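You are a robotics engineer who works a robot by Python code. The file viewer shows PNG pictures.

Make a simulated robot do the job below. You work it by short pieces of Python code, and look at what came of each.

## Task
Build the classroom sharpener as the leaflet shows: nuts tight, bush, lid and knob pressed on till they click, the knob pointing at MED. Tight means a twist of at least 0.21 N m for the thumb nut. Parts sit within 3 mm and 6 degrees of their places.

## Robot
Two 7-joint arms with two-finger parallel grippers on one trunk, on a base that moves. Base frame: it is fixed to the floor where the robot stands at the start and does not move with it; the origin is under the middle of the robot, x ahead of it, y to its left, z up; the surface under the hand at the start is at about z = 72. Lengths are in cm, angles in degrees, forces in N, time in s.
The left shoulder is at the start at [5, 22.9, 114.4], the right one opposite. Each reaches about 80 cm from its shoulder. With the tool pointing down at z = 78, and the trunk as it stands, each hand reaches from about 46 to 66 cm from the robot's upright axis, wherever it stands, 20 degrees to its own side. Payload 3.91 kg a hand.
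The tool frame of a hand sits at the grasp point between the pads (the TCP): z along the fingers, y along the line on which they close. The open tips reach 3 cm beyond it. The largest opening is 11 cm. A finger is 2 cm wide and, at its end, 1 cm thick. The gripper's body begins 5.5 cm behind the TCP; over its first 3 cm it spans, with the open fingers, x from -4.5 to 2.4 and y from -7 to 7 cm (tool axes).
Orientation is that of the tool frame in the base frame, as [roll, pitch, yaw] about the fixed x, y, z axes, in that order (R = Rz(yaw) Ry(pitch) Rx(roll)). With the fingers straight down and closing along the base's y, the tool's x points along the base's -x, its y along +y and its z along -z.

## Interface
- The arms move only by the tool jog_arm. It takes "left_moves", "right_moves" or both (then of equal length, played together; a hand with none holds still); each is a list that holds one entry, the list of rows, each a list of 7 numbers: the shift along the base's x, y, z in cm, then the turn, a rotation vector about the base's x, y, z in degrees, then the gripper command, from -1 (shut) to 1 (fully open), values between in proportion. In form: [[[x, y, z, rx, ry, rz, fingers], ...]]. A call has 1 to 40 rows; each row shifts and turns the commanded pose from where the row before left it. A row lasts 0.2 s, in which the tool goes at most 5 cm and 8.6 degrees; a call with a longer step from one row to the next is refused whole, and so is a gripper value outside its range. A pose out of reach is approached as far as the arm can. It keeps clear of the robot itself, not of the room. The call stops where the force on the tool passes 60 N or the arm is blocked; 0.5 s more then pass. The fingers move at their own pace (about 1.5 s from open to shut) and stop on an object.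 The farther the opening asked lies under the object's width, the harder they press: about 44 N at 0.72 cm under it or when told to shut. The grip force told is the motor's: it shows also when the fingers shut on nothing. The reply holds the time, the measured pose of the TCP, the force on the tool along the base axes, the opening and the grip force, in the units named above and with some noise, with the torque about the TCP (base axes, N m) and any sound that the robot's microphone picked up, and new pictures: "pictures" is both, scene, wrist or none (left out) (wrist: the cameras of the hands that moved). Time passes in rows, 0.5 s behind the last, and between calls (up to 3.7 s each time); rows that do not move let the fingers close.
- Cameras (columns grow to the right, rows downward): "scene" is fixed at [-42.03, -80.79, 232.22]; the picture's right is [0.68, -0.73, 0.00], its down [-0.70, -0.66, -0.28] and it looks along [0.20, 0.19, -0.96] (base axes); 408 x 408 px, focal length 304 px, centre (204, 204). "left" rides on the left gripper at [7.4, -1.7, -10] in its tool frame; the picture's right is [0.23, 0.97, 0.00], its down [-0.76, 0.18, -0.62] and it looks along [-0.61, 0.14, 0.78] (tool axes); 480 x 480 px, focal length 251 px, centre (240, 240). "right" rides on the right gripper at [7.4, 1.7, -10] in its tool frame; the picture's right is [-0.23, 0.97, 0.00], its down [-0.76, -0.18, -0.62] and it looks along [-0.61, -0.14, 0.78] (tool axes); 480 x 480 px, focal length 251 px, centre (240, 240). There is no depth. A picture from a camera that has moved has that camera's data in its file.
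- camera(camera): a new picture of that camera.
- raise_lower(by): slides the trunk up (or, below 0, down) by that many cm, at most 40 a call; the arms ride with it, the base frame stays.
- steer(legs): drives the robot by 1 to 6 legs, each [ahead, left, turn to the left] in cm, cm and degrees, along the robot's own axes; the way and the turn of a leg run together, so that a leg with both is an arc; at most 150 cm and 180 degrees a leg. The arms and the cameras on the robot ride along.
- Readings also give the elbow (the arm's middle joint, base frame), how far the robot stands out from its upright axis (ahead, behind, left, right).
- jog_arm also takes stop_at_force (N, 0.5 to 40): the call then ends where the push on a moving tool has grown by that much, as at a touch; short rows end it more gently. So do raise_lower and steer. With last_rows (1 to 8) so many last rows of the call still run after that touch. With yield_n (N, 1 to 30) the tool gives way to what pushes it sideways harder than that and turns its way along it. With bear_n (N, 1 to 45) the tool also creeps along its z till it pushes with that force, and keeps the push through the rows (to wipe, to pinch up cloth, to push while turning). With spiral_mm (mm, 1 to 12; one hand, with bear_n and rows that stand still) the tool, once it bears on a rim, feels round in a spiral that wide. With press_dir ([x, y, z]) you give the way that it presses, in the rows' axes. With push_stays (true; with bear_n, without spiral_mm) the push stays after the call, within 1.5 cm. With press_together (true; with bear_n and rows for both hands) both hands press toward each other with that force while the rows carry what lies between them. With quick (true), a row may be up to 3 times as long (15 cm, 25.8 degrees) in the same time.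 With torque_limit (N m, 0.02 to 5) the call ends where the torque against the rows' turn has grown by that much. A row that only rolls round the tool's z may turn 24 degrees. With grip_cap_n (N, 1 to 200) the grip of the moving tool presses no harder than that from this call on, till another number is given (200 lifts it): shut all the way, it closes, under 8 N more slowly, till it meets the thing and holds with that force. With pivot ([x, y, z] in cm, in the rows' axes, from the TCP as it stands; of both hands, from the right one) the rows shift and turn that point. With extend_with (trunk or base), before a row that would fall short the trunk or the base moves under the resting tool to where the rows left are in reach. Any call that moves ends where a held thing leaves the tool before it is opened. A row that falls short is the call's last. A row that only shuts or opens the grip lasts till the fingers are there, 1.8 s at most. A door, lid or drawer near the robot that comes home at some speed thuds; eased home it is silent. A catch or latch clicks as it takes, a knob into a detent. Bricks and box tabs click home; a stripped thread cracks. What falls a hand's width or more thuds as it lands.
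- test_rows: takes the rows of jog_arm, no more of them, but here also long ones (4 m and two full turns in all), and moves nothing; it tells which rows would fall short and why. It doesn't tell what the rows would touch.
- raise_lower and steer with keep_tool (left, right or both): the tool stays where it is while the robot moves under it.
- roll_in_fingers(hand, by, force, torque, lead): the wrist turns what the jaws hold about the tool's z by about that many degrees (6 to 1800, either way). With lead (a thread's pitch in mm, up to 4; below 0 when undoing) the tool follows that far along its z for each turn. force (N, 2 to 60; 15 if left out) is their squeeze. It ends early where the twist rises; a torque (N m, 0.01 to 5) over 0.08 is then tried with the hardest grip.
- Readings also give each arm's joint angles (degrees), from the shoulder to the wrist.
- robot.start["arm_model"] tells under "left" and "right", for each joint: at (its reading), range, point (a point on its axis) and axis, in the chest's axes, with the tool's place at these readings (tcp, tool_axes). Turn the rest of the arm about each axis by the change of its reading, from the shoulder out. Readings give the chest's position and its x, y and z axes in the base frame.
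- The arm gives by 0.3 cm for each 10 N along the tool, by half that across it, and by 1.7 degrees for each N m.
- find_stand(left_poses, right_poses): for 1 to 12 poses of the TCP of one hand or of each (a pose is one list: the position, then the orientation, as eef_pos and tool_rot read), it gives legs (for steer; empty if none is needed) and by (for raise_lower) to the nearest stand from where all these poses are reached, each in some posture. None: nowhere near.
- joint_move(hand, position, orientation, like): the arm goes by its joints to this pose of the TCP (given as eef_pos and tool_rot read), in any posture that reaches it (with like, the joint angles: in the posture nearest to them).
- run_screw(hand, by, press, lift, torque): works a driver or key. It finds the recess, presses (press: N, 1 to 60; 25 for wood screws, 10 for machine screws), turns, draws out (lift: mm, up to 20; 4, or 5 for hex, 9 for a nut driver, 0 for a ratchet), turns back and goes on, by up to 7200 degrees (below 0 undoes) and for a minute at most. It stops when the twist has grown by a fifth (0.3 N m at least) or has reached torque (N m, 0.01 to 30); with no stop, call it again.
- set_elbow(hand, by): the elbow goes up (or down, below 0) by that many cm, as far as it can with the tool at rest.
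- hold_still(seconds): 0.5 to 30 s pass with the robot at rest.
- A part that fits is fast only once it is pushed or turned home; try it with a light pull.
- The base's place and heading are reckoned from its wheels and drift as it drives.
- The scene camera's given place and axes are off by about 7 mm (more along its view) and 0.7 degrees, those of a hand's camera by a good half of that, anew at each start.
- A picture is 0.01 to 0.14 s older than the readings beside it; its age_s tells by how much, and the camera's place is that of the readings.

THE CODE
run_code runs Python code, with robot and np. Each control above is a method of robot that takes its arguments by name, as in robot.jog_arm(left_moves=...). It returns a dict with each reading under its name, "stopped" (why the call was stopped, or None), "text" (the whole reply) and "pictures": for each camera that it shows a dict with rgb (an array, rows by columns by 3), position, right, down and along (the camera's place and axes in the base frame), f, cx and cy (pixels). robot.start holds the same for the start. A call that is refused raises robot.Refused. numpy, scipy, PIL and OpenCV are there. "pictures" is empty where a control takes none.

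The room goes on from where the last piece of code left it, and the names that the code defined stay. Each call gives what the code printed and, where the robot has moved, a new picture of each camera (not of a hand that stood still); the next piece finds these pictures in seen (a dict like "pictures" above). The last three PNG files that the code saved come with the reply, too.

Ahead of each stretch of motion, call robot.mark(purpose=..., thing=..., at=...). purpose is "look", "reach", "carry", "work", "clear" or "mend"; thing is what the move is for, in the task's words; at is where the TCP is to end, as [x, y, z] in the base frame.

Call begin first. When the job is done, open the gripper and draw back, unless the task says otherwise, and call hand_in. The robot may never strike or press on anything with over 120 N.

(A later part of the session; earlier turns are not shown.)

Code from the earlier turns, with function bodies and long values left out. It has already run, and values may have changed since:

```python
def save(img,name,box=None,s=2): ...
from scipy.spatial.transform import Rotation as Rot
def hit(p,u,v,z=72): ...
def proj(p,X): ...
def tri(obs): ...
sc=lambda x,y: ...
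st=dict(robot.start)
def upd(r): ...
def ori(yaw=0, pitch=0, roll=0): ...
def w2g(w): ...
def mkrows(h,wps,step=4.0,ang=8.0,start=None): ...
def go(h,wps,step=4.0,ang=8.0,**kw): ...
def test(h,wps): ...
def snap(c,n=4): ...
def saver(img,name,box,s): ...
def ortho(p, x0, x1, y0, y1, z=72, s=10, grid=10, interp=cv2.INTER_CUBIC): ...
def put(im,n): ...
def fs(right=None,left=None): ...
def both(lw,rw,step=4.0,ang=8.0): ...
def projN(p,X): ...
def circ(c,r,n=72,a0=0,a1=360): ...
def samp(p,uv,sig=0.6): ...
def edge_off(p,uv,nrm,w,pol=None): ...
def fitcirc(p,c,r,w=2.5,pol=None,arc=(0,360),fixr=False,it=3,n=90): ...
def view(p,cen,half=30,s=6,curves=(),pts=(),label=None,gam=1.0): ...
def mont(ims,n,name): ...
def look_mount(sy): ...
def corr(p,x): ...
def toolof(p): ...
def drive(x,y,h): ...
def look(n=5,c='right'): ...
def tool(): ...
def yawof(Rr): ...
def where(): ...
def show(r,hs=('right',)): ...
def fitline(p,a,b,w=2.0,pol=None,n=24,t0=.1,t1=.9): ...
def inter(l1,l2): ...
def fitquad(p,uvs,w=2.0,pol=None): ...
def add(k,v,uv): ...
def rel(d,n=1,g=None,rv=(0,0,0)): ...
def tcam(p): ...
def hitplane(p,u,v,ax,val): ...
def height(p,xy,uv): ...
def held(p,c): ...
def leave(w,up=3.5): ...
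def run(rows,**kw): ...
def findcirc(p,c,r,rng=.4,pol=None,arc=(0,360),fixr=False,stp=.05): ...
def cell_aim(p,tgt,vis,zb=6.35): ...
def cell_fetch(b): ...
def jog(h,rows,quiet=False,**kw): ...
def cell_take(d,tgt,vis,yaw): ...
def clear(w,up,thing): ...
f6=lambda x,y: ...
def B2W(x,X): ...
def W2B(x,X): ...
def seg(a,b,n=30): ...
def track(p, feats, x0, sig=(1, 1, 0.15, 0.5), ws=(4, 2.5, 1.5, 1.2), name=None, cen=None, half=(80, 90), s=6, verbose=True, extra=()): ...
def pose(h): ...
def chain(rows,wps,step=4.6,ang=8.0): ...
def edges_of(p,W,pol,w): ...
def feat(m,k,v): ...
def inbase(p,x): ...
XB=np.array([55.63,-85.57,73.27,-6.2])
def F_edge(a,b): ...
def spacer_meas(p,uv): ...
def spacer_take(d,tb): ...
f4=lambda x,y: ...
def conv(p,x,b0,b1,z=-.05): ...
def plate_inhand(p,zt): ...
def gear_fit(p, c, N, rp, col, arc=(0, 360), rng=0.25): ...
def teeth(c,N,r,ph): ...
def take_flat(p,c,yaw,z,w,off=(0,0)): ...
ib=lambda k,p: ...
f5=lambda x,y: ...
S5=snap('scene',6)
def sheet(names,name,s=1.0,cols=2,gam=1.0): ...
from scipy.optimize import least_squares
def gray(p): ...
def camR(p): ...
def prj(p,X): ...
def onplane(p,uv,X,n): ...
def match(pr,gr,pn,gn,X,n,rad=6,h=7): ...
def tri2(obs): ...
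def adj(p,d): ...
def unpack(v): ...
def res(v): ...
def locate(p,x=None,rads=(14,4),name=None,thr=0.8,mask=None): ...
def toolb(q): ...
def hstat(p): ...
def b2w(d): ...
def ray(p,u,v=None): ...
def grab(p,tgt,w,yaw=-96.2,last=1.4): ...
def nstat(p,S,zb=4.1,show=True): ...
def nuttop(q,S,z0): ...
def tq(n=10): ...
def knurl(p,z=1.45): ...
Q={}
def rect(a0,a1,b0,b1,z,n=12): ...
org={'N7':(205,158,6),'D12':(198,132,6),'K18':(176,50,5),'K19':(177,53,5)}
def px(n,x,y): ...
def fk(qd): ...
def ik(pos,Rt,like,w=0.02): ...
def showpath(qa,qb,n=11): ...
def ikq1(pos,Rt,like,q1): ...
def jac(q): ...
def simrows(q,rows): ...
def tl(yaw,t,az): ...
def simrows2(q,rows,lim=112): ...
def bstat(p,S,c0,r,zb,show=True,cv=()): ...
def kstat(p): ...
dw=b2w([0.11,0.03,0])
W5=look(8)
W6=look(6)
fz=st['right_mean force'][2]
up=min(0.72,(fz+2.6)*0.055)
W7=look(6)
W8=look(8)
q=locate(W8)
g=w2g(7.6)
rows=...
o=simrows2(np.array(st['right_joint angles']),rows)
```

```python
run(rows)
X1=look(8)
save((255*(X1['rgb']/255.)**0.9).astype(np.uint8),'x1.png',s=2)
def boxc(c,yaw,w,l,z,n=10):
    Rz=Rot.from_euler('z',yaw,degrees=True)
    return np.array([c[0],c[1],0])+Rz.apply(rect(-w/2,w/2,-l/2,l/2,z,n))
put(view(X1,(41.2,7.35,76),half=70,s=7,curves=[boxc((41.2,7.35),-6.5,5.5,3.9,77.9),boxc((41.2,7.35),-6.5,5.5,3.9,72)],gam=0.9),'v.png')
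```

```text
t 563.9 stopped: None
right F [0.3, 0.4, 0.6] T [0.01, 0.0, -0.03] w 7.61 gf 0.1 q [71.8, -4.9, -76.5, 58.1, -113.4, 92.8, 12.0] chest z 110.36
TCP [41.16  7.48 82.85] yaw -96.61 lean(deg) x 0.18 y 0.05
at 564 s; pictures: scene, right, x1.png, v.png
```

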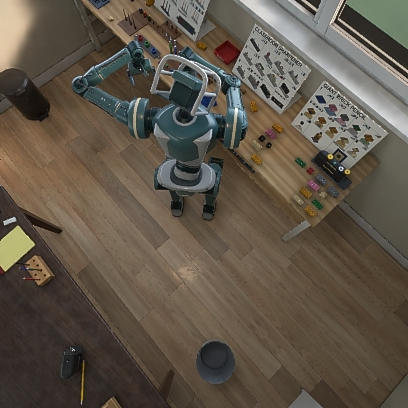

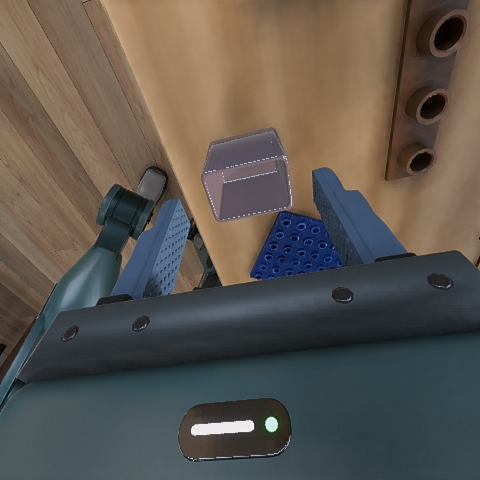

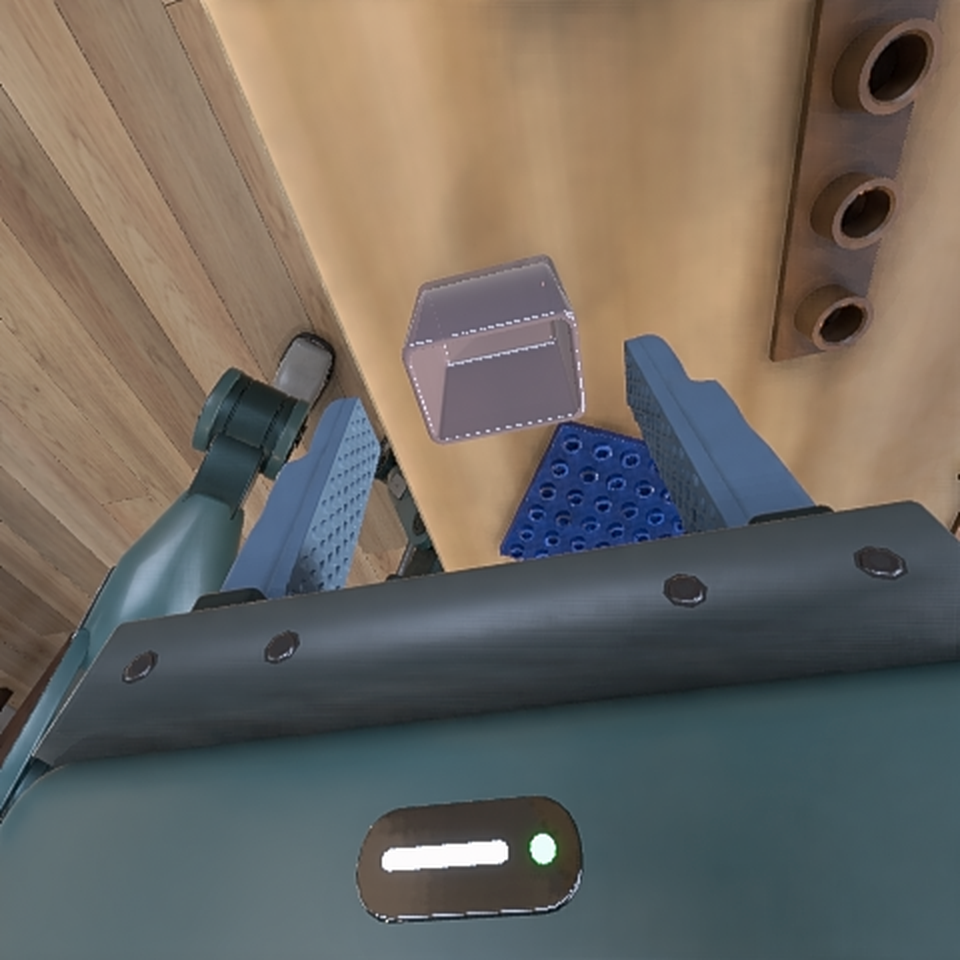

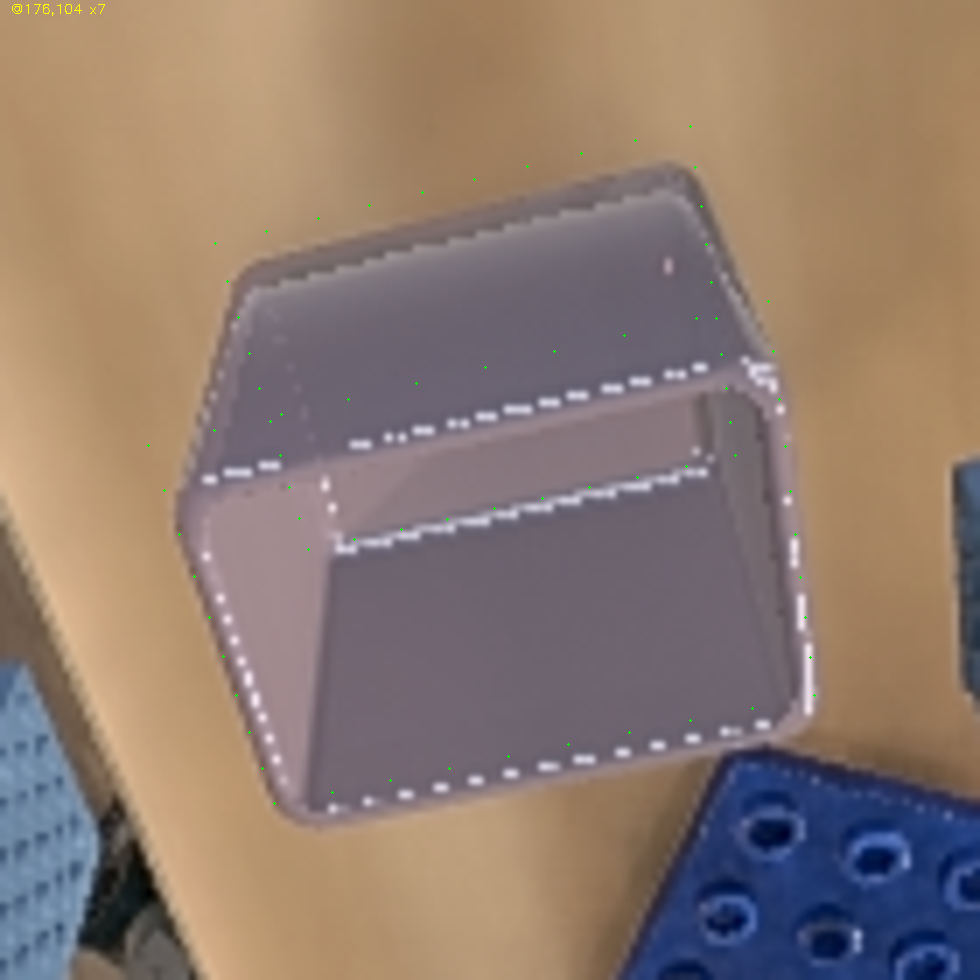

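```python
org['X1']=(176,104,7); Q['X1']=X1
def fitbox(n,E,x0,fix={}):
    # E: list of (side,level,(x,y)); side in 'y+','y-','x+','x-'; level 't'/'b'
    keys=['cx','cy','yaw','w','l','zt','zb']
    def f(v):
        P=dict(zip(keys,v)); r=[]
        for s,lv,uv in E:
            X=hit(*px(n,*uv),P['zt'] if lv=='t' else P['zb'])
            u=Rot.from_euler('z',-P['yaw'],degrees=True).apply(X-[P['cx'],P['cy'],0])
            r.append({'y+':u[1]-P['l']/2,'y-':u[1]+P['l']/2,'x+':u[0]-P['w']/2,'x-':u[0]+P['w']/2}[s]/0.02)
        for k_,(m,s) in fix.items(): r.append((P[k_]-m)/s)
        return r
    s=least_squares(f,x0); print(dict(zip(keys,np.round(s.x,2).tolist())),np.round(s.fun,1)); return s.x
E=[('y+','b',(270,258)),('y+','b',(660,164)),('y+','t',(230,472)),('y+','t',(700,364)),('y-','t',(340,826)),('y-','t',(770,746)),('x-','t',(186,552)),('x-','t',(268,785)),('x+','t',(791,450)),('x+','t',(817,690))]
xb=fitbox('X1',E,[41.2,7,-6.5,5.5,3.9,77.9,72],{'zb':(72,0.05)})
put(view(X1,(41.2,7.35,76),half=70,s=7,curves=[boxc(xb[:2],xb[2],xb[3],xb[4],xb[5]),boxc(xb[:2],xb[2],xb[3],xb[4],72)],gam=0.9),'v.png')
```

```text
{'cx': 41.19, 'cy': 7.1, 'yaw': -6.77, 'w': 5.43, 'l': 3.87, 'zt': 78.17, 'zb': 72.0} [-0.2  0.1 -0.7  0.7  0.8 -0.8 -0.3  0.3  0.2 -0.2  0. ]
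at 564 s; pictures: v.png
```

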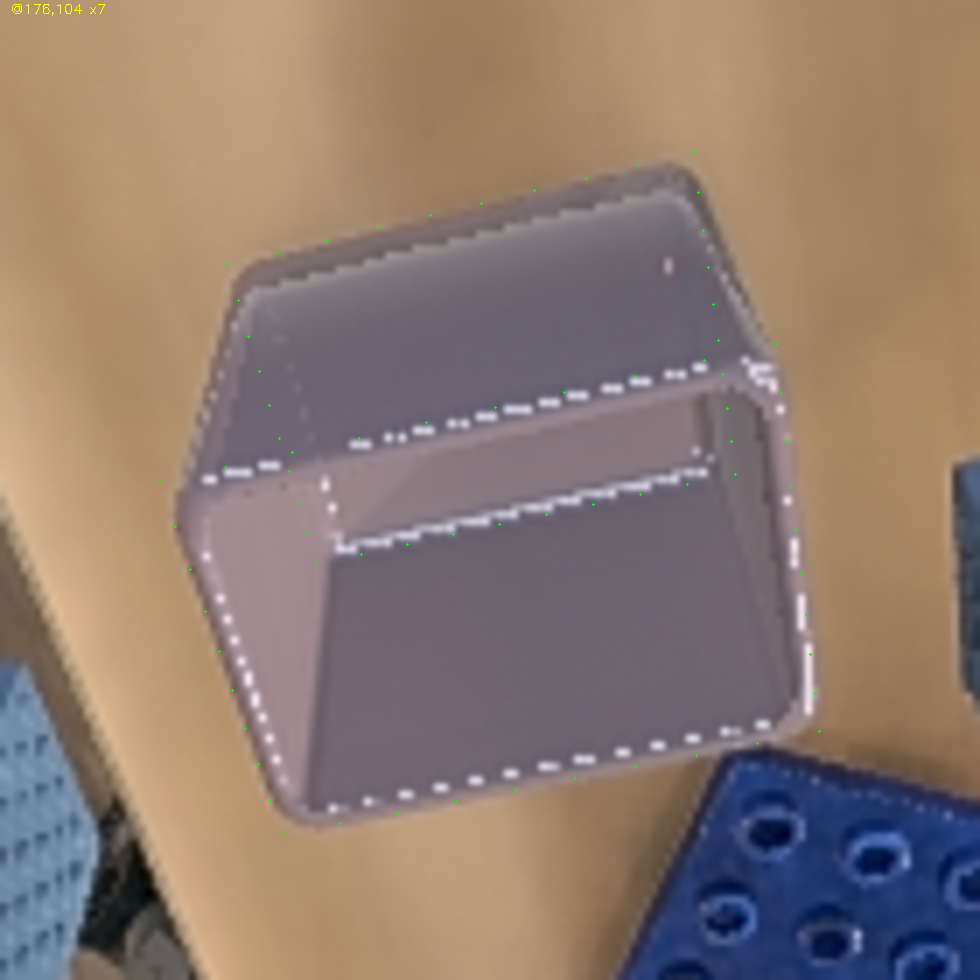

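```python
g=w2g(4.75)
jog('right',rel((0.01,-0.33,-1.7),1,rv=(0,0,-0.2))+rel((0,0,-2.4),2)+rel((0,0,0),1,g=g))
X2=look(8); Tk=tcam(X2)
zt=toolof(X2)[0][2]
put(view(Tk,(0,0,2.5),half=70,s=7,curves=[boxc((0,0),90,5.45,3.87,zt-78.1),boxc((0,0),90,5.45,3.87,zt-72)],gam=0.9),'v.png')
```

```text
t 565.9 stopped: None
right F [-0.2, 0.6, 0.1] T [-0.01, -0.01, 0.04] w 5.45 gf 43.2 q [68.7, -5.0, -78.6, 55.9, -115.0, 88.6, 10.7] chest z 110.36
TCP [41.32  7.17 79.03] yaw -96.60 lean(deg) x 0.25 y 0.22
at 566 s; pictures: scene, right, v.png
```

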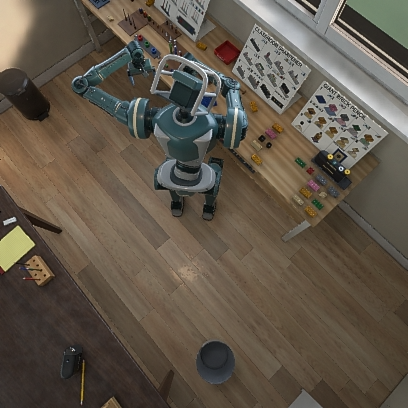

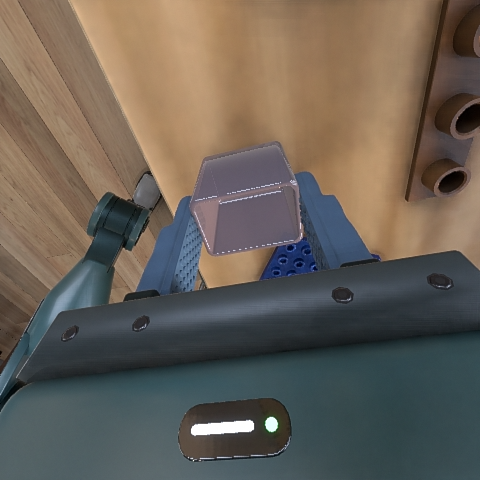

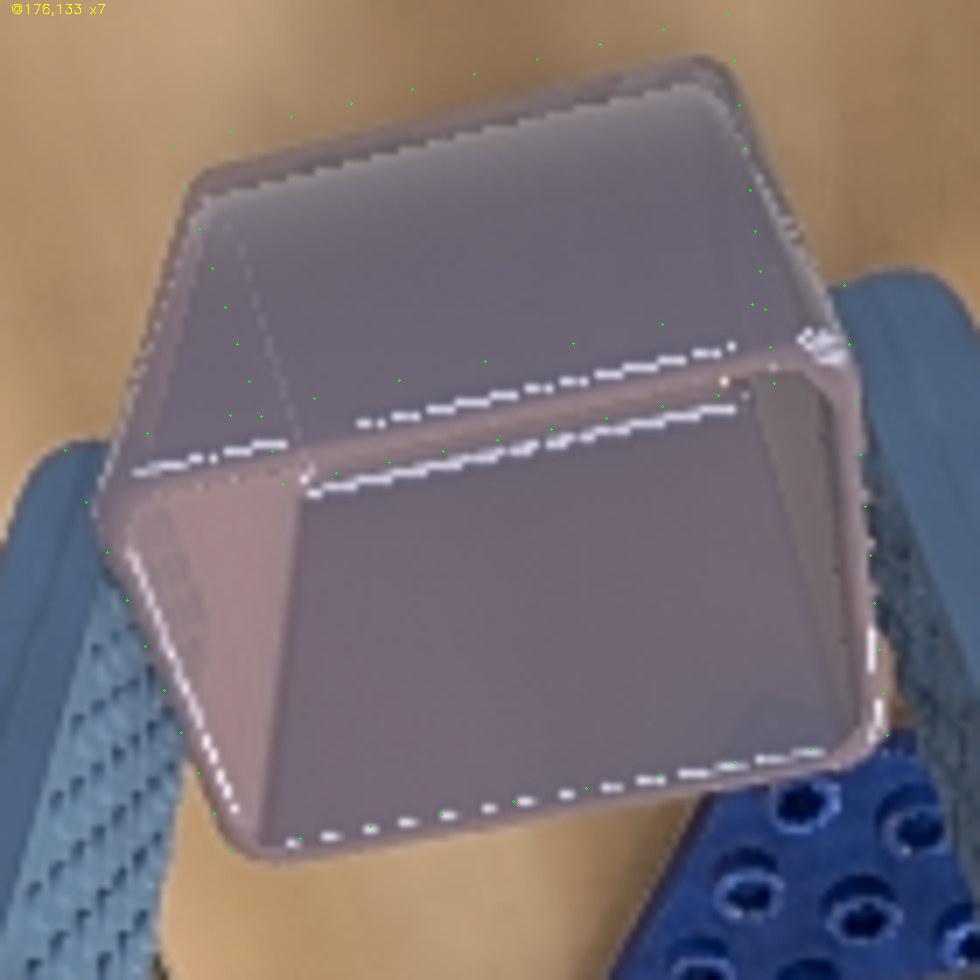

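```python
org['X2']=(176,133,7); Q['X2']=tcam(X2)
# tool frame: box yaw 90 -> its local y+ is tool -x ; use yaw -90 so local y+ = tool +x, local x+ = tool -y
E2=[('y+','b',(230,164)),('y+','b',(690,57)),('y+','t',(170,463)),('y+','t',(710,350)),('y-','t',(300,865)),('y-','t',(820,774)),('x+','t',(110,565)),('x+','t',(215,815)),('x-','t',(864,450)),('x-','t',(884,690))]
for fx in ({'zb':(7.03,0.08)},{'zb':(7.03,0.08),'w':(5.58,0.05)}):
    xb2=fitbox('X2',E2,[0,0,-90,5.5,3.9,1.0,7.03],fx)
put(view(Q['X2'],(0,0,2.5),half=70,s=7,curves=[boxc(xb2[:2],xb2[2],xb2[3],xb2[4],xb2[5]),boxc(xb2[:2],xb2[2],xb2[3],xb2[4],xb2[6])],gam=0.9),'v.png')
```

```text
{'cx': -0.28, 'cy': -0.02, 'yaw': -89.97, 'w': 5.51, 'l': 3.9, 'zt': 1.0, 'zb': 7.03} [ 0.1 -0.1  0.  -0.  -0.1  0.1  0.3 -0.3 -0.5  0.5 -0. ]
{'cx': -0.31, 'cy': -0.03, 'yaw': -89.98, 'w': 5.53, 'l': 3.92, 'zt': 1.04, 'zb': 7.07} [ 0.2  0.1 -0.2 -0.2 -0.1  0.1  0.1 -0.5 -0.3  0.7  0.5 -0.9]
at 566 s; pictures: v.png
```

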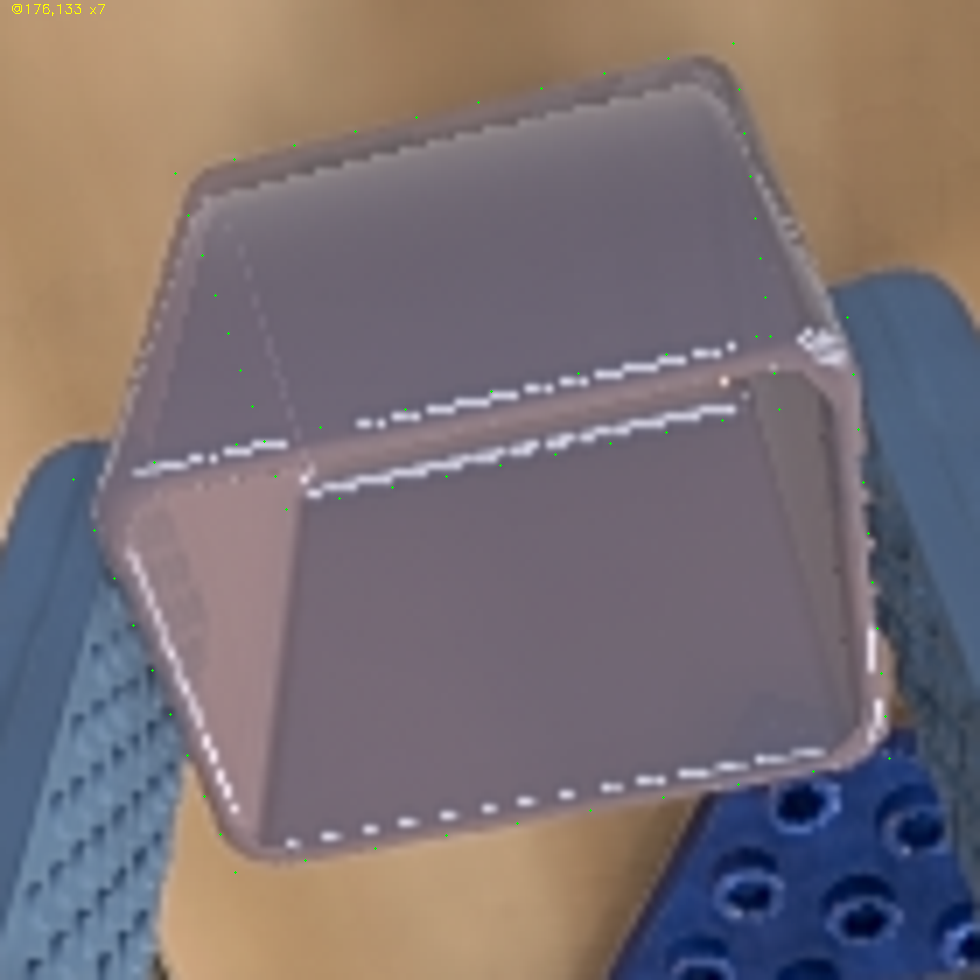

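```python
BINB=np.array([-0.3,-0.02,7.05]); SEAT=np.array([-0.03,-13.58,0.1])
robot.mark(purpose='carry',thing='bin',at=[53.9,-98.8,80.1])
p0,_=pose('right')
rows=chain([],[((p0[0],p0[1]-0.3,p0[2]+3.0),None,None,1.7),((42.5,1,86),None,None,3.8),((47,-35,90.5),None,None,4.8),((53.5,-82,91.1),ori(-96.0),None,4.8),((54.7,-88.9,91.0),None,None,2.5)])
print(len(rows)); r=run(rows)
assert np.linalg.norm(np.array(st['right_eef_pos'])-[54.7,-88.9,91])<1.5
drive(2.55,-37.4,35)
X3=look(8)
def sstat(p,B=BINB,S=SEAT,w=5.52,l=3.92,ws=5.8,ls=4.15):
    q=locate(p); pos,Rm=toolb(q)
    er=S-pos-Rm.apply(B)
    print('TCPb',np.round(pos,2),'yaw',round(yawof(Rm),2),'z axis',np.round(np.degrees(Rm.apply([0,0,1])[:2]),2),'target-bottom',np.round(er,2))
    put(view(q,pos+Rm.apply([0,0,3]),half=100,s=5,curves=[boxc(S[:2],0,ws,ls,S[2],14),pos+Rm.apply(boxc(B[:2],90,w,l,B[2],8))],gam=0.6),'v.png')
    return q,pos,Rm,er
q,pos,Rm,er=sstat(X3)
```

```text
25
t 571.4 stopped: None
right F [0.0, 0.0, -1.1] T [0.02, 0.0, 0.01] w 5.45 gf 43.8 q [67.4, 113.0, -89.5, 50.3, -70.4, 80.1, -113.1] chest z 110.4
TCP [ 54.74 -88.96  90.9 ] yaw -96.09 lean(deg) x 0.00 y -0.18
robot [2.5, -37.38, 34.9]
t 573.0 stopped: None
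right F [0.2, -0.7, 1.0] T [0.0, 0.01, -0.01] w 5.45 gf 43.4 q [67.4, 113.1, -89.5, 50.5, -70.4, 80.0, -113.0] chest z 110.32
TCP [ 53.93 -99.02  90.81] yaw -96.13 lean(deg) x 0.08 y -0.21
locate: n 20 left 20 med err 0.4 d [ 0.17 -0.08 -0.04 -0.04 -0.02  0.08]
TCPb [ -0.05 -13.65  17.5 ] yaw -89.86 z axis [ 0.12 -0.24] target-bottom [  0.03   0.4  -10.35]
at 573 s; pictures: scene, right, left, v.png
```

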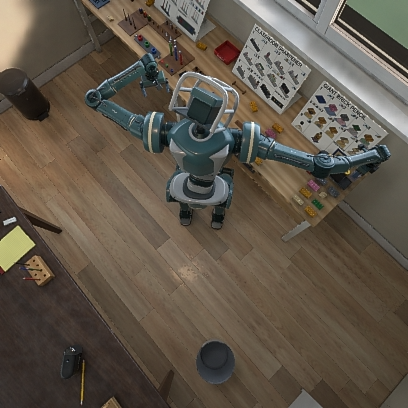

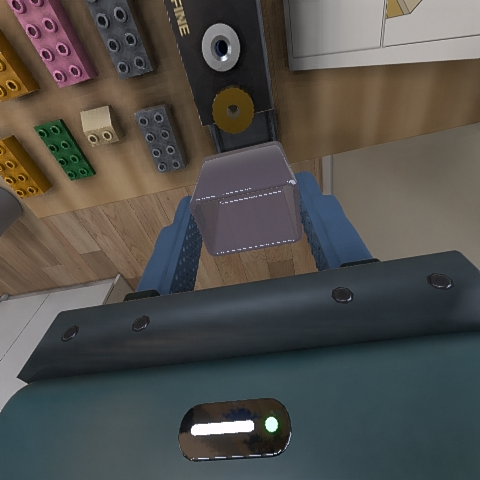

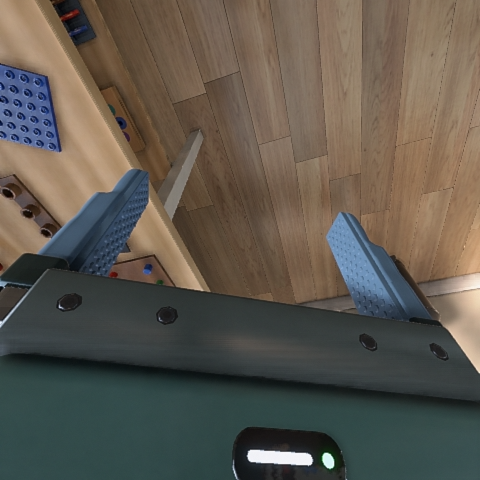

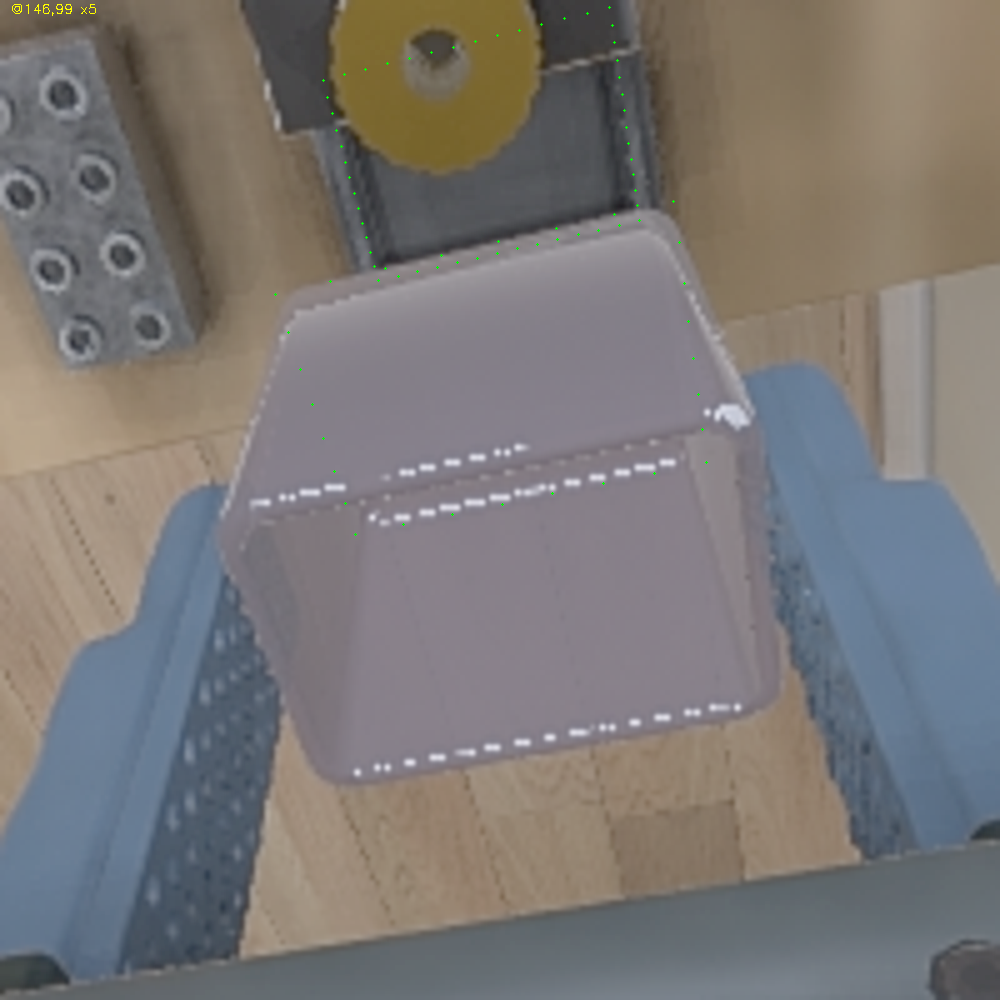

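```python
def chk(q):
    print('bush',findcirc(q,(-0.02,-6.48,7.57),1.19,rng=0.2,fixr=True)[0],'nut2',findcirc(q,(-0.03,-9.79,9.3),1.39,rng=0.2,fixr=True)[0])
chk(q)
dw=b2w([0.02,0.3,0])
jog('right',rel((0,0,-3.2),2,rv=(0.2,0,-0.1))+rel((dw[0],dw[1],-4.6),3)+rel((0,0,-1.7),2))
X4=look(8); q,pos,Rm,er=sstat(X4); chk(q)
```

```text
bush [-0.04 -6.56  7.57] nut2 [-0.06 -9.93  9.3 ]
t 574.8 stopped: None
right F [0.2, 0.3, -0.6] T [0.0, -0.01, 0.0] w 5.45 gf 42.8 q [75.4, 107.1, -113.7, 47.3, -59.7, 66.4, -115.9] chest z 110.32
TCP [ 53.9  -98.7   81.39] yaw -96.12 lean(deg) x 0.12 y -0.26
locate: n 10 left 10 med err 0.27 d [ 0.1   0.3  -0.27 -0.76  0.01  0.23]
TCPb [ -0.17 -13.08   7.94] yaw -89.69 z axis [ 0.14 -1.01] target-bottom [ 0.14 -0.08 -0.8 ]
bush [-0.13 -6.38  7.57] nut2 [-0.12 -9.54  9.3 ]
at 575 s; pictures: scene, right, v.png
```

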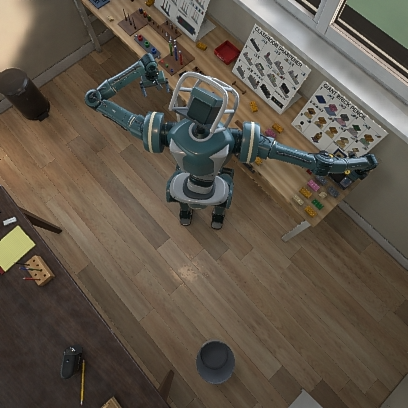

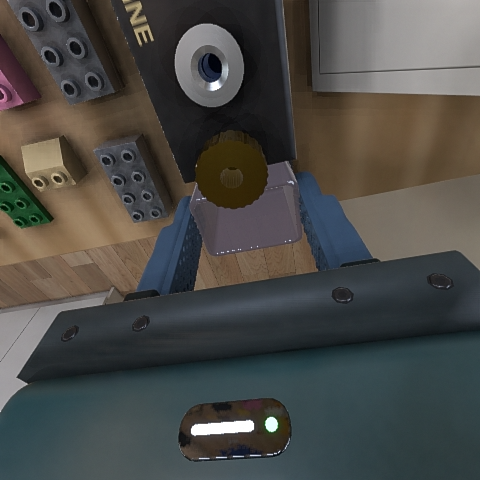

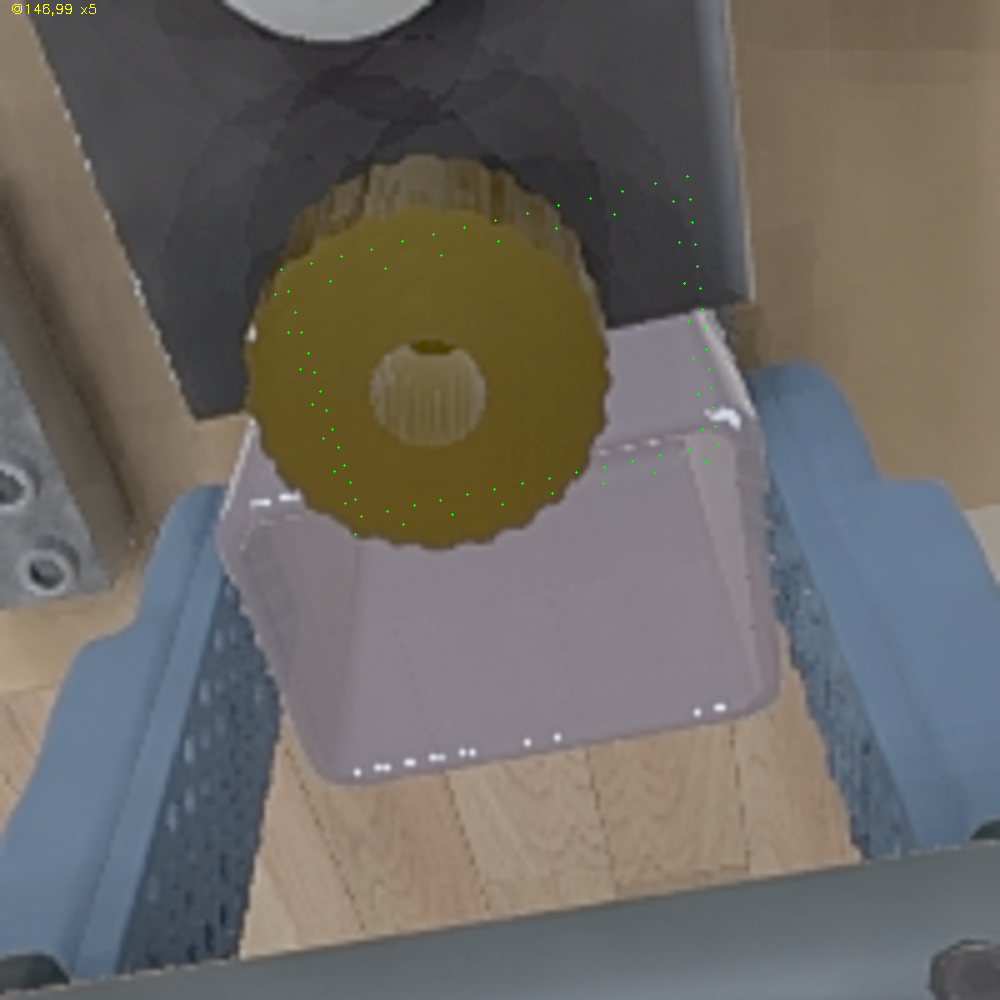

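```python
ob_b=[];ob_n=[];ims=[]
for n in ('U9','W8','W4','W5','W3','U3','U4','U5'):
    q_=locate(globals()[n])
    if n in ('U9','W8','W4','W5','W3'):
        c,r,e=findcirc(q_,(-0.02,-6.48,7.57),1.19,rng=0.15)[:3]; ob_b.append((q_,*prj(q_,c)[0])); print(n,'bush',np.round(c,2),round(r,3))
    if n in ('U9','U3','U4','U5'):
        c,r,e=findcirc(q_,(-0.03,-9.79,9.3),0.42,rng=0.2)[:3]; ob_n.append((q_,*prj(q_,c)[0])); print(n,'nut',np.round(c,2),round(r,3),np.round(fitcirc(q_,c,1.39,arc=(200,340))[0],2))
print(tri(ob_b)); print(tri(ob_n))
```

```text
locate: n 61 left 33 med err 0.2 d [ 0.22 -0.01 -0.01 -0.05 -0.06  0.06]
U9 bush [-0.01 -6.47  7.57] 1.208
U9 nut [-0.01 -9.81  9.3 ] 0.415 [-0.02 -9.79  9.3 ]
locate: n 55 left 26 med err 0.15 d [ 0.27 -0.04  0.01 -0.02  0.07  0.14]
W8 bush [ 0.01 -6.43  7.57] 1.205
locate: n 58 left 29 med err 0.17 d [ 0.34 -0.05  0.08 -0.01  0.1   0.09]
W4 bush [-0.   -6.39  7.57] 1.207
locate: n 56 left 28 med err 0.2 d [ 0.34  0.09 -0.04 -0.08  0.03  0.17]
W5 bush [ 0.01 -6.37  7.57] 1.198
locate: n 55 left 27 med err 0.17 d [ 0.35 -0.06  0.05  0.01  0.03  0.08]
W3 bush [-0.02 -6.41  7.57] 1.2
locate: n 60 left 30 med err 0.17 d [ 0.19  0.02 -0.04 -0.09 -0.04  0.06]
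U3 nut [-0.03 -9.79  9.3 ] 0.412 [-0.04 -9.77  9.3 ]
locate: n 50 left 29 med err 0.19 d [ 0.34  0.03 -0.06 -0.03 -0.04  0.1 ]
U4 nut [-0.02 -9.75  9.3 ] 0.409 [-0.01 -9.72  9.3 ]
locate: n 53 left 31 med err 0.17 d [ 0.22  0.03 -0.13  0.09 -0.13  0.11]
U5 nut [-0.02 -9.74  9.3 ] 0.413 [ 0.07 -9.54  9.3 ]
(array([-0.02, -6.56,  7.36]), [array([0.1, 0. ]), array([-0.2,  0. ]), array([-0., -0.]), array([-0.1,  0.1]), array([ 0.2, -0.1])])
(array([-0.04, -9.98,  9.05]), [array([-0.1, -0. ]), array([0.1, 0. ]), array([0.1, 0. ]), array([ 0., -0.])])
at 575 s; pictures: none, as the robot has not moved
```

```python
def circ3(Tk,c0,r,arc=(0,360),rng=0.3):
    c=findcirc(Tk,c0,r,rng=rng,fixr=True,arc=arc)[0]
    for i in range(4):
        c2,rr,e=fitcirc(Tk,c,r,arc=arc,w=3); c=Tk['position']+(c2-Tk['position'])*r/rr
    return c,e
def endview(p,name):
    Tk=tcam(p); pt,Rt=toolof(p)
    return Tk,Rt
T4=tcam(X4); pt,Rt=toolof(X4); Rb=Rot.from_euler('z',-XB[3],degrees=True)*Rt
cn,e=circ3(T4,hit(T4,231.5,177,-1.2),1.39,arc=(70,290)); cb,e2=circ3(T4,hit(T4,210,64,0.6),1.205)
print('nut',cn,e,'bush',cb,e2)
n_,b_=Rb.apply(cn),Rb.apply(cb); print('base axes: nut',n_,'bush',b_,'diff',b_-n_)
bot=Rb.apply(BINB); print('bin bottom rel. nut',bot-n_)
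# seat from nut axis in K18,K19
for n,C in (('K18',[(137,432),(503,372),(67,127),(486,42)]),('K19',[(139,432),(502,375),(67,129),(490,48)])):
    p_=globals()[n]; Tk=tcam(p_); Rb_=Rot.from_euler('z',-XB[3],degrees=True)*toolof(p_)[1]
    c=findcirc(Tk,(0.15,0,1.12) if n=='K18' else (-0.2,0,1.2),0.42,rng=0.2)[0]; c3,e=circ3(Tk,c,0.423,rng=0.05)
    Q['tmp']=dict(Tk,position=Rb_.apply(Tk['position']-c),right=Rb_.apply(Tk['right']),down=Rb_.apply(Tk['down']),along=Rb_.apply(Tk['along'])); org['tmp']=org[n]
    print(n,np.round(c,2),np.round(c3,2))
    for dz in (-9.2,-9.5): print('  ',dz,[np.round(hit(*px('tmp',*uv),dz)[:2],2).tolist() for uv in C])
mont([view(T4,cn,half=60,s=6,curves=[circ(cn,1.39,24)],gam=0.6),view(T4,cb,half=60,s=6,curves=[circ(cb,1.205,24)],gam=0.6)],2,'m.png')
```

```text
nut [ 3.28  0.02 -1.03] 0.3876596136884265 bush [6.7  0.05 0.54] 0.12093969595516516
base axes: nut [0.02 3.28 1.01] bush [ 0.04  6.7  -0.56] diff [ 0.02  3.42 -1.58]
bin bottom rel. nut [-0.02 -3.61 -8.06]
K18 [ 0.15 -0.01  1.12] [ 0.08 -0.02  1.23]
   -9.2 [[2.89, -1.89], [-2.81, -1.82], [2.83, -5.92], [-2.89, -5.92]]
   -9.5 [[2.95, -1.81], [-2.84, -1.74], [2.88, -5.9], [-2.92, -5.91]]
K19 [-0.18 -0.01  1.2 ] [-0.    0.02  0.93]
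   -9.2 [[2.92, -1.92], [-2.79, -1.88], [2.93, -6.0], [-2.89, -6.01]]
   -9.5 [[2.98, -1.84], [-2.82, -1.79], [2.98, -5.98], [-2.93, -5.99]]
at 575 s; pictures: m.png
```

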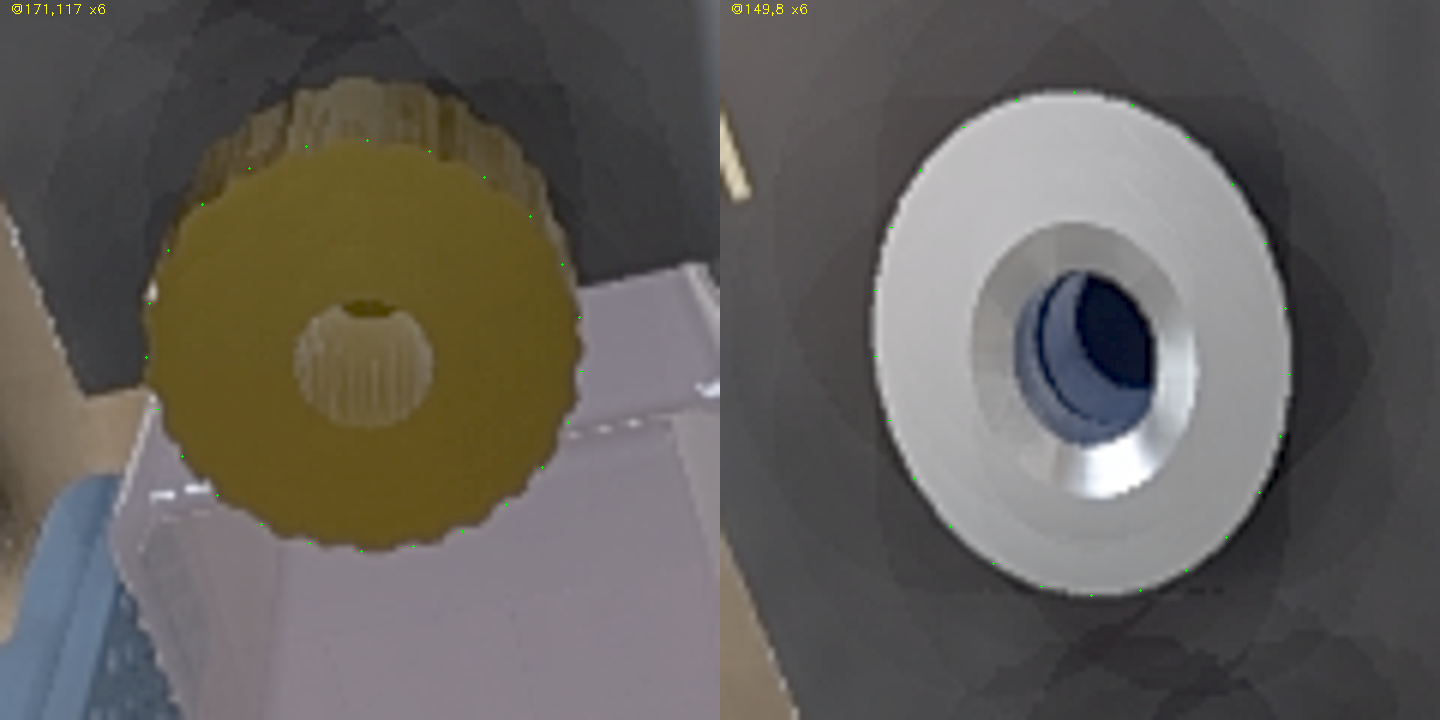

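```python
dw=b2w([0.03,-0.16,0])
jog('right',rel((dw[0],dw[1],-0.35),1,rv=(0.15,0,0))+rel((0,0,-1.6),9),stop_at_force=6)
X5=look(8)
def nstat2(p,B=BINB):
    T4=tcam(p); pt,Rt=toolof(p); Rb=Rot.from_euler('z',-XB[3],degrees=True)*Rt
    q=locate(p); pos,Rm=toolb(q)
    c0=Rm.inv().apply(np.array([-0.03,-9.85,9.1])-pos); cn,e=circ3(T4,c0,1.39,arc=(70,290),rng=0.4)
    c0=Rm.inv().apply(np.array([-0.02,-6.5,7.45])-pos); cb,e2=circ3(T4,c0,1.205,rng=0.4)
    n_,b_=Rb.apply(cn),Rb.apply(cb); bot=Rb.apply(B)
    print('nut',np.round(cn,2),'bush',np.round(cb,2),'part bottom rel. nut',np.round(bot-n_,2),'rel. bush',np.round(bot-b_,2))
    return bot-n_
nstat2(X5)
save((255*(X5['rgb']/255.)**0.7).astype(np.uint8),'x5.png',s=2)
```

```text
t 576.3 stopped: stopped in row 5 (right hand): the force on the tool changed by as much as was asked; the commanded pose now lies on the row's line, as far along as the tool got
right F [-1.2, 0.4, 4.2] T [-0.07, -0.02, 0.01] w 5.45 gf 43.2 q [76.3, 106.3, -116.2, 46.2, -58.1, 65.4, -116.8] chest z 110.32
  > stopped in row 5 (right hand): the force on the tool changed by as much as was asked; the commanded pose now lies on the row's line, as far along as the tool got
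TCP [ 53.93 -98.98  80.67] yaw -96.22 lean(deg) x 0.15 y -0.46
locate: n 9 left 9 med err 0.66 d [ 0.13  0.16 -0.07 -0.06  0.01  0.12]
nut [ 3.5   0.06 -1.72] bush [ 6.89  0.05 -0.1 ] part bottom rel. nut [-0.05 -3.87 -8.74] rel. bush [-0.05 -7.25 -7.1 ]
at 576 s; pictures: scene, right, x5.png
```

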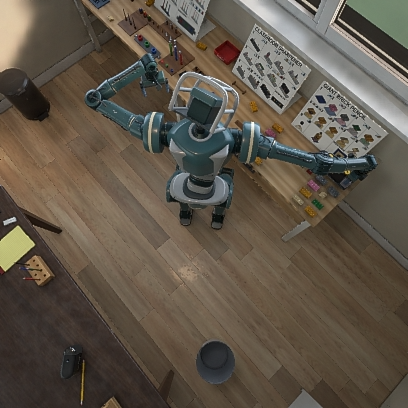

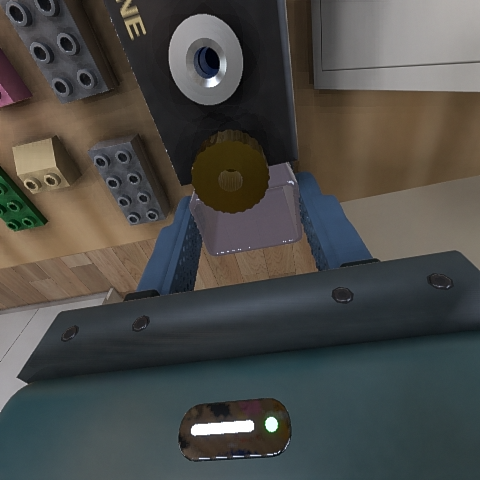

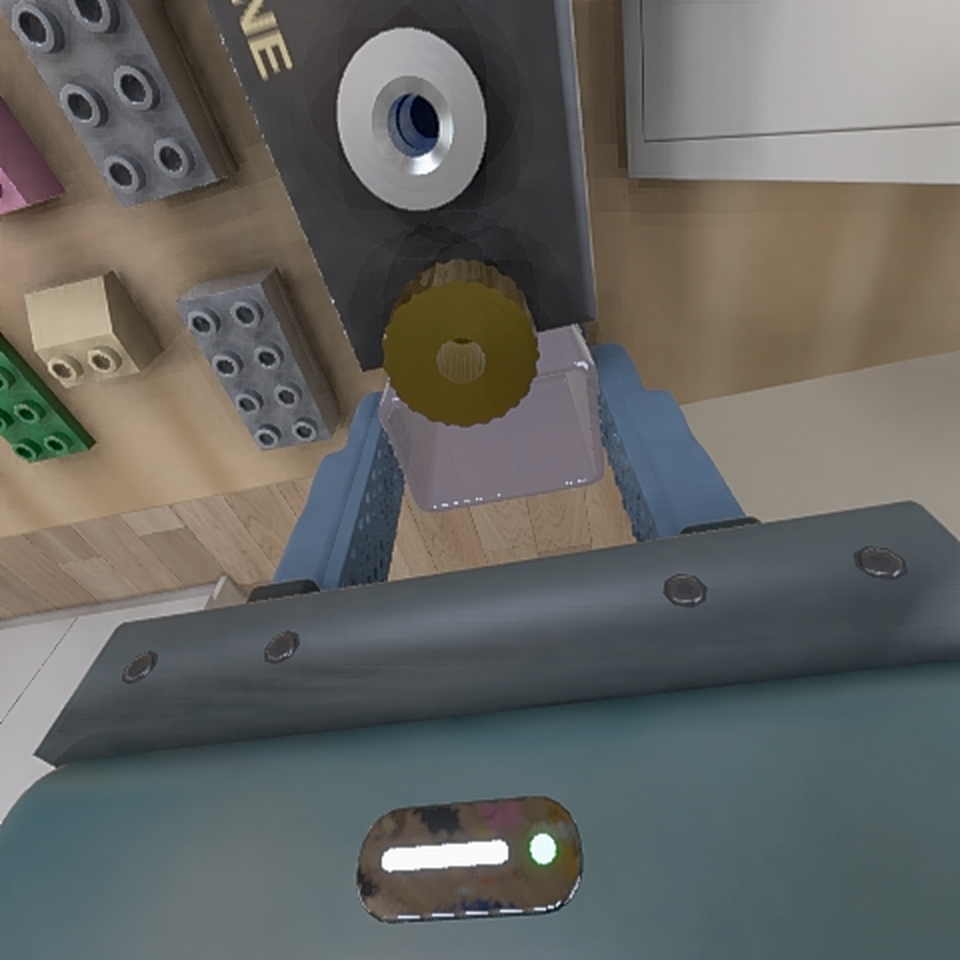

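```python
robot.mark(purpose='work',thing='bin',at=[53.95,-98.8,80.2])
dw=b2w([0.02,0.2,0])
jog('right',rel((dw[0],dw[1],0),5,rv=(0.3,0,0))+rel((0,0,0),4),bear_n=4)
print(st.get('right_mean force'))
X6=look(8); nstat2(X6)
```

```text
t 578.5 stopped: None
right F [0.5, 1.1, -0.7] T [-0.01, 0.0, -0.04] w 5.45 gf 43.3 q [77.1, 105.6, -117.9, 45.3, -56.6, 65.5, -117.4] chest z 110.32
TCP [ 53.95 -98.67  80.34] yaw -96.31 lean(deg) x -0.02 y 0.41
[0.14, -0.2, 0.21]
locate: n 11 left 11 med err 0.64 d [ 0.08  0.36 -0.31 -0.94 -0.03  0.31]
nut [ 3.32 -0.02 -2.09] bush [ 6.68 -0.02 -0.4 ] part bottom rel. nut [-0.01 -3.56 -9.17] rel. bush [-0.02 -6.93 -7.5 ]
at 578 s; pictures: scene, right
```

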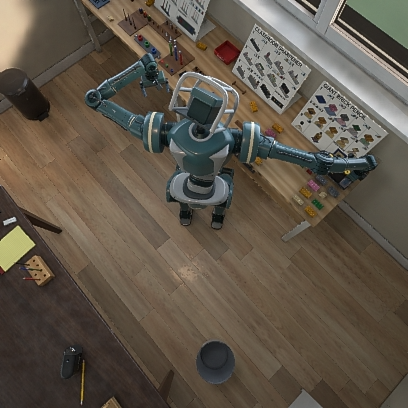

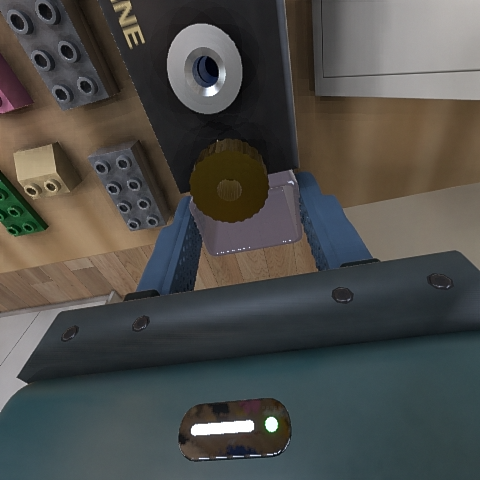

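```python
dw=b2w([0.0,-0.04,0])
jog('right',rel((dw[0],dw[1],-0.75),5,rv=(-0.2,0,0)),stop_at_force=6)
X7=look(8); nstat2(X7)
```

```text
t 580.0 stopped: stopped in row 5 (right hand): the force on the tool changed by as much as was asked; the commanded pose now lies on the row's line, as far along as the tool got
right F [-0.1, 0.5, 1.1] T [-0.03, -0.03, -0.01] w 5.45 gf 43.5 q [77.1, 105.4, -118.4, 45.1, -56.1, 65.2, -117.6] chest z 110.32
  > stopped in row 5 (right hand): the force on the tool changed by as much as was asked; the commanded pose now lies on the row's line, as far along as the tool got
TCP [ 53.96 -98.7   80.2 ] yaw -96.28 lean(deg) x 0.13 y 0.28
locate: n 8 left 8 med err 0.88 d [ 0.18  0.1  -0.24 -0.04 -0.    0.15]
nut [ 3.31 -0.08 -2.27] bush [ 6.67 -0.07 -0.6 ] part bottom rel. nut [ 0.07 -3.56 -9.34] rel. bush [ 0.06 -6.93 -7.68]
at 580 s; pictures: scene
```

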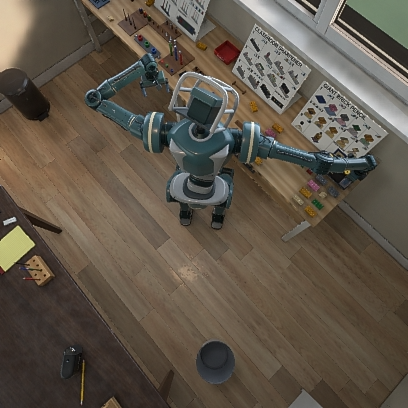

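```python
clear(7.2,6.6,'bin')
X8=look(8); q8=locate(X8); chk(q8)
put(view(q8,(0,-12.5,6),half=70,s=7,curves=[boxc((-0.03,-13.5),0,5.52,3.92,5.75)],gam=0.7),'v0.png')
LD=np.array([46.9,18.1,72.8])
mont([view(globals()[n],LD,half=60,s=5,gam=0.6,label=n) for n in ['A1','A2','A3','A4','A5','L1']],3,'m.png')
mont([view(globals()[n],(50,29,77),half=120,s=3,gam=0.8,label=n) for n in ['A3','L1']]+[view(S5,(50,25,77),half=30,s=12,gam=0.8)],3,'m2.png')
```

```text
locate: n 19 left 18 med err 0.47 d [ 0.1  -0.12 -0.08 -0.05 -0.07 -0.01]
bush [-0.02 -6.55  7.57] nut2 [-0.04 -9.91  9.3 ]
at 581 s; pictures: scene, right, v0.png, m.png
```

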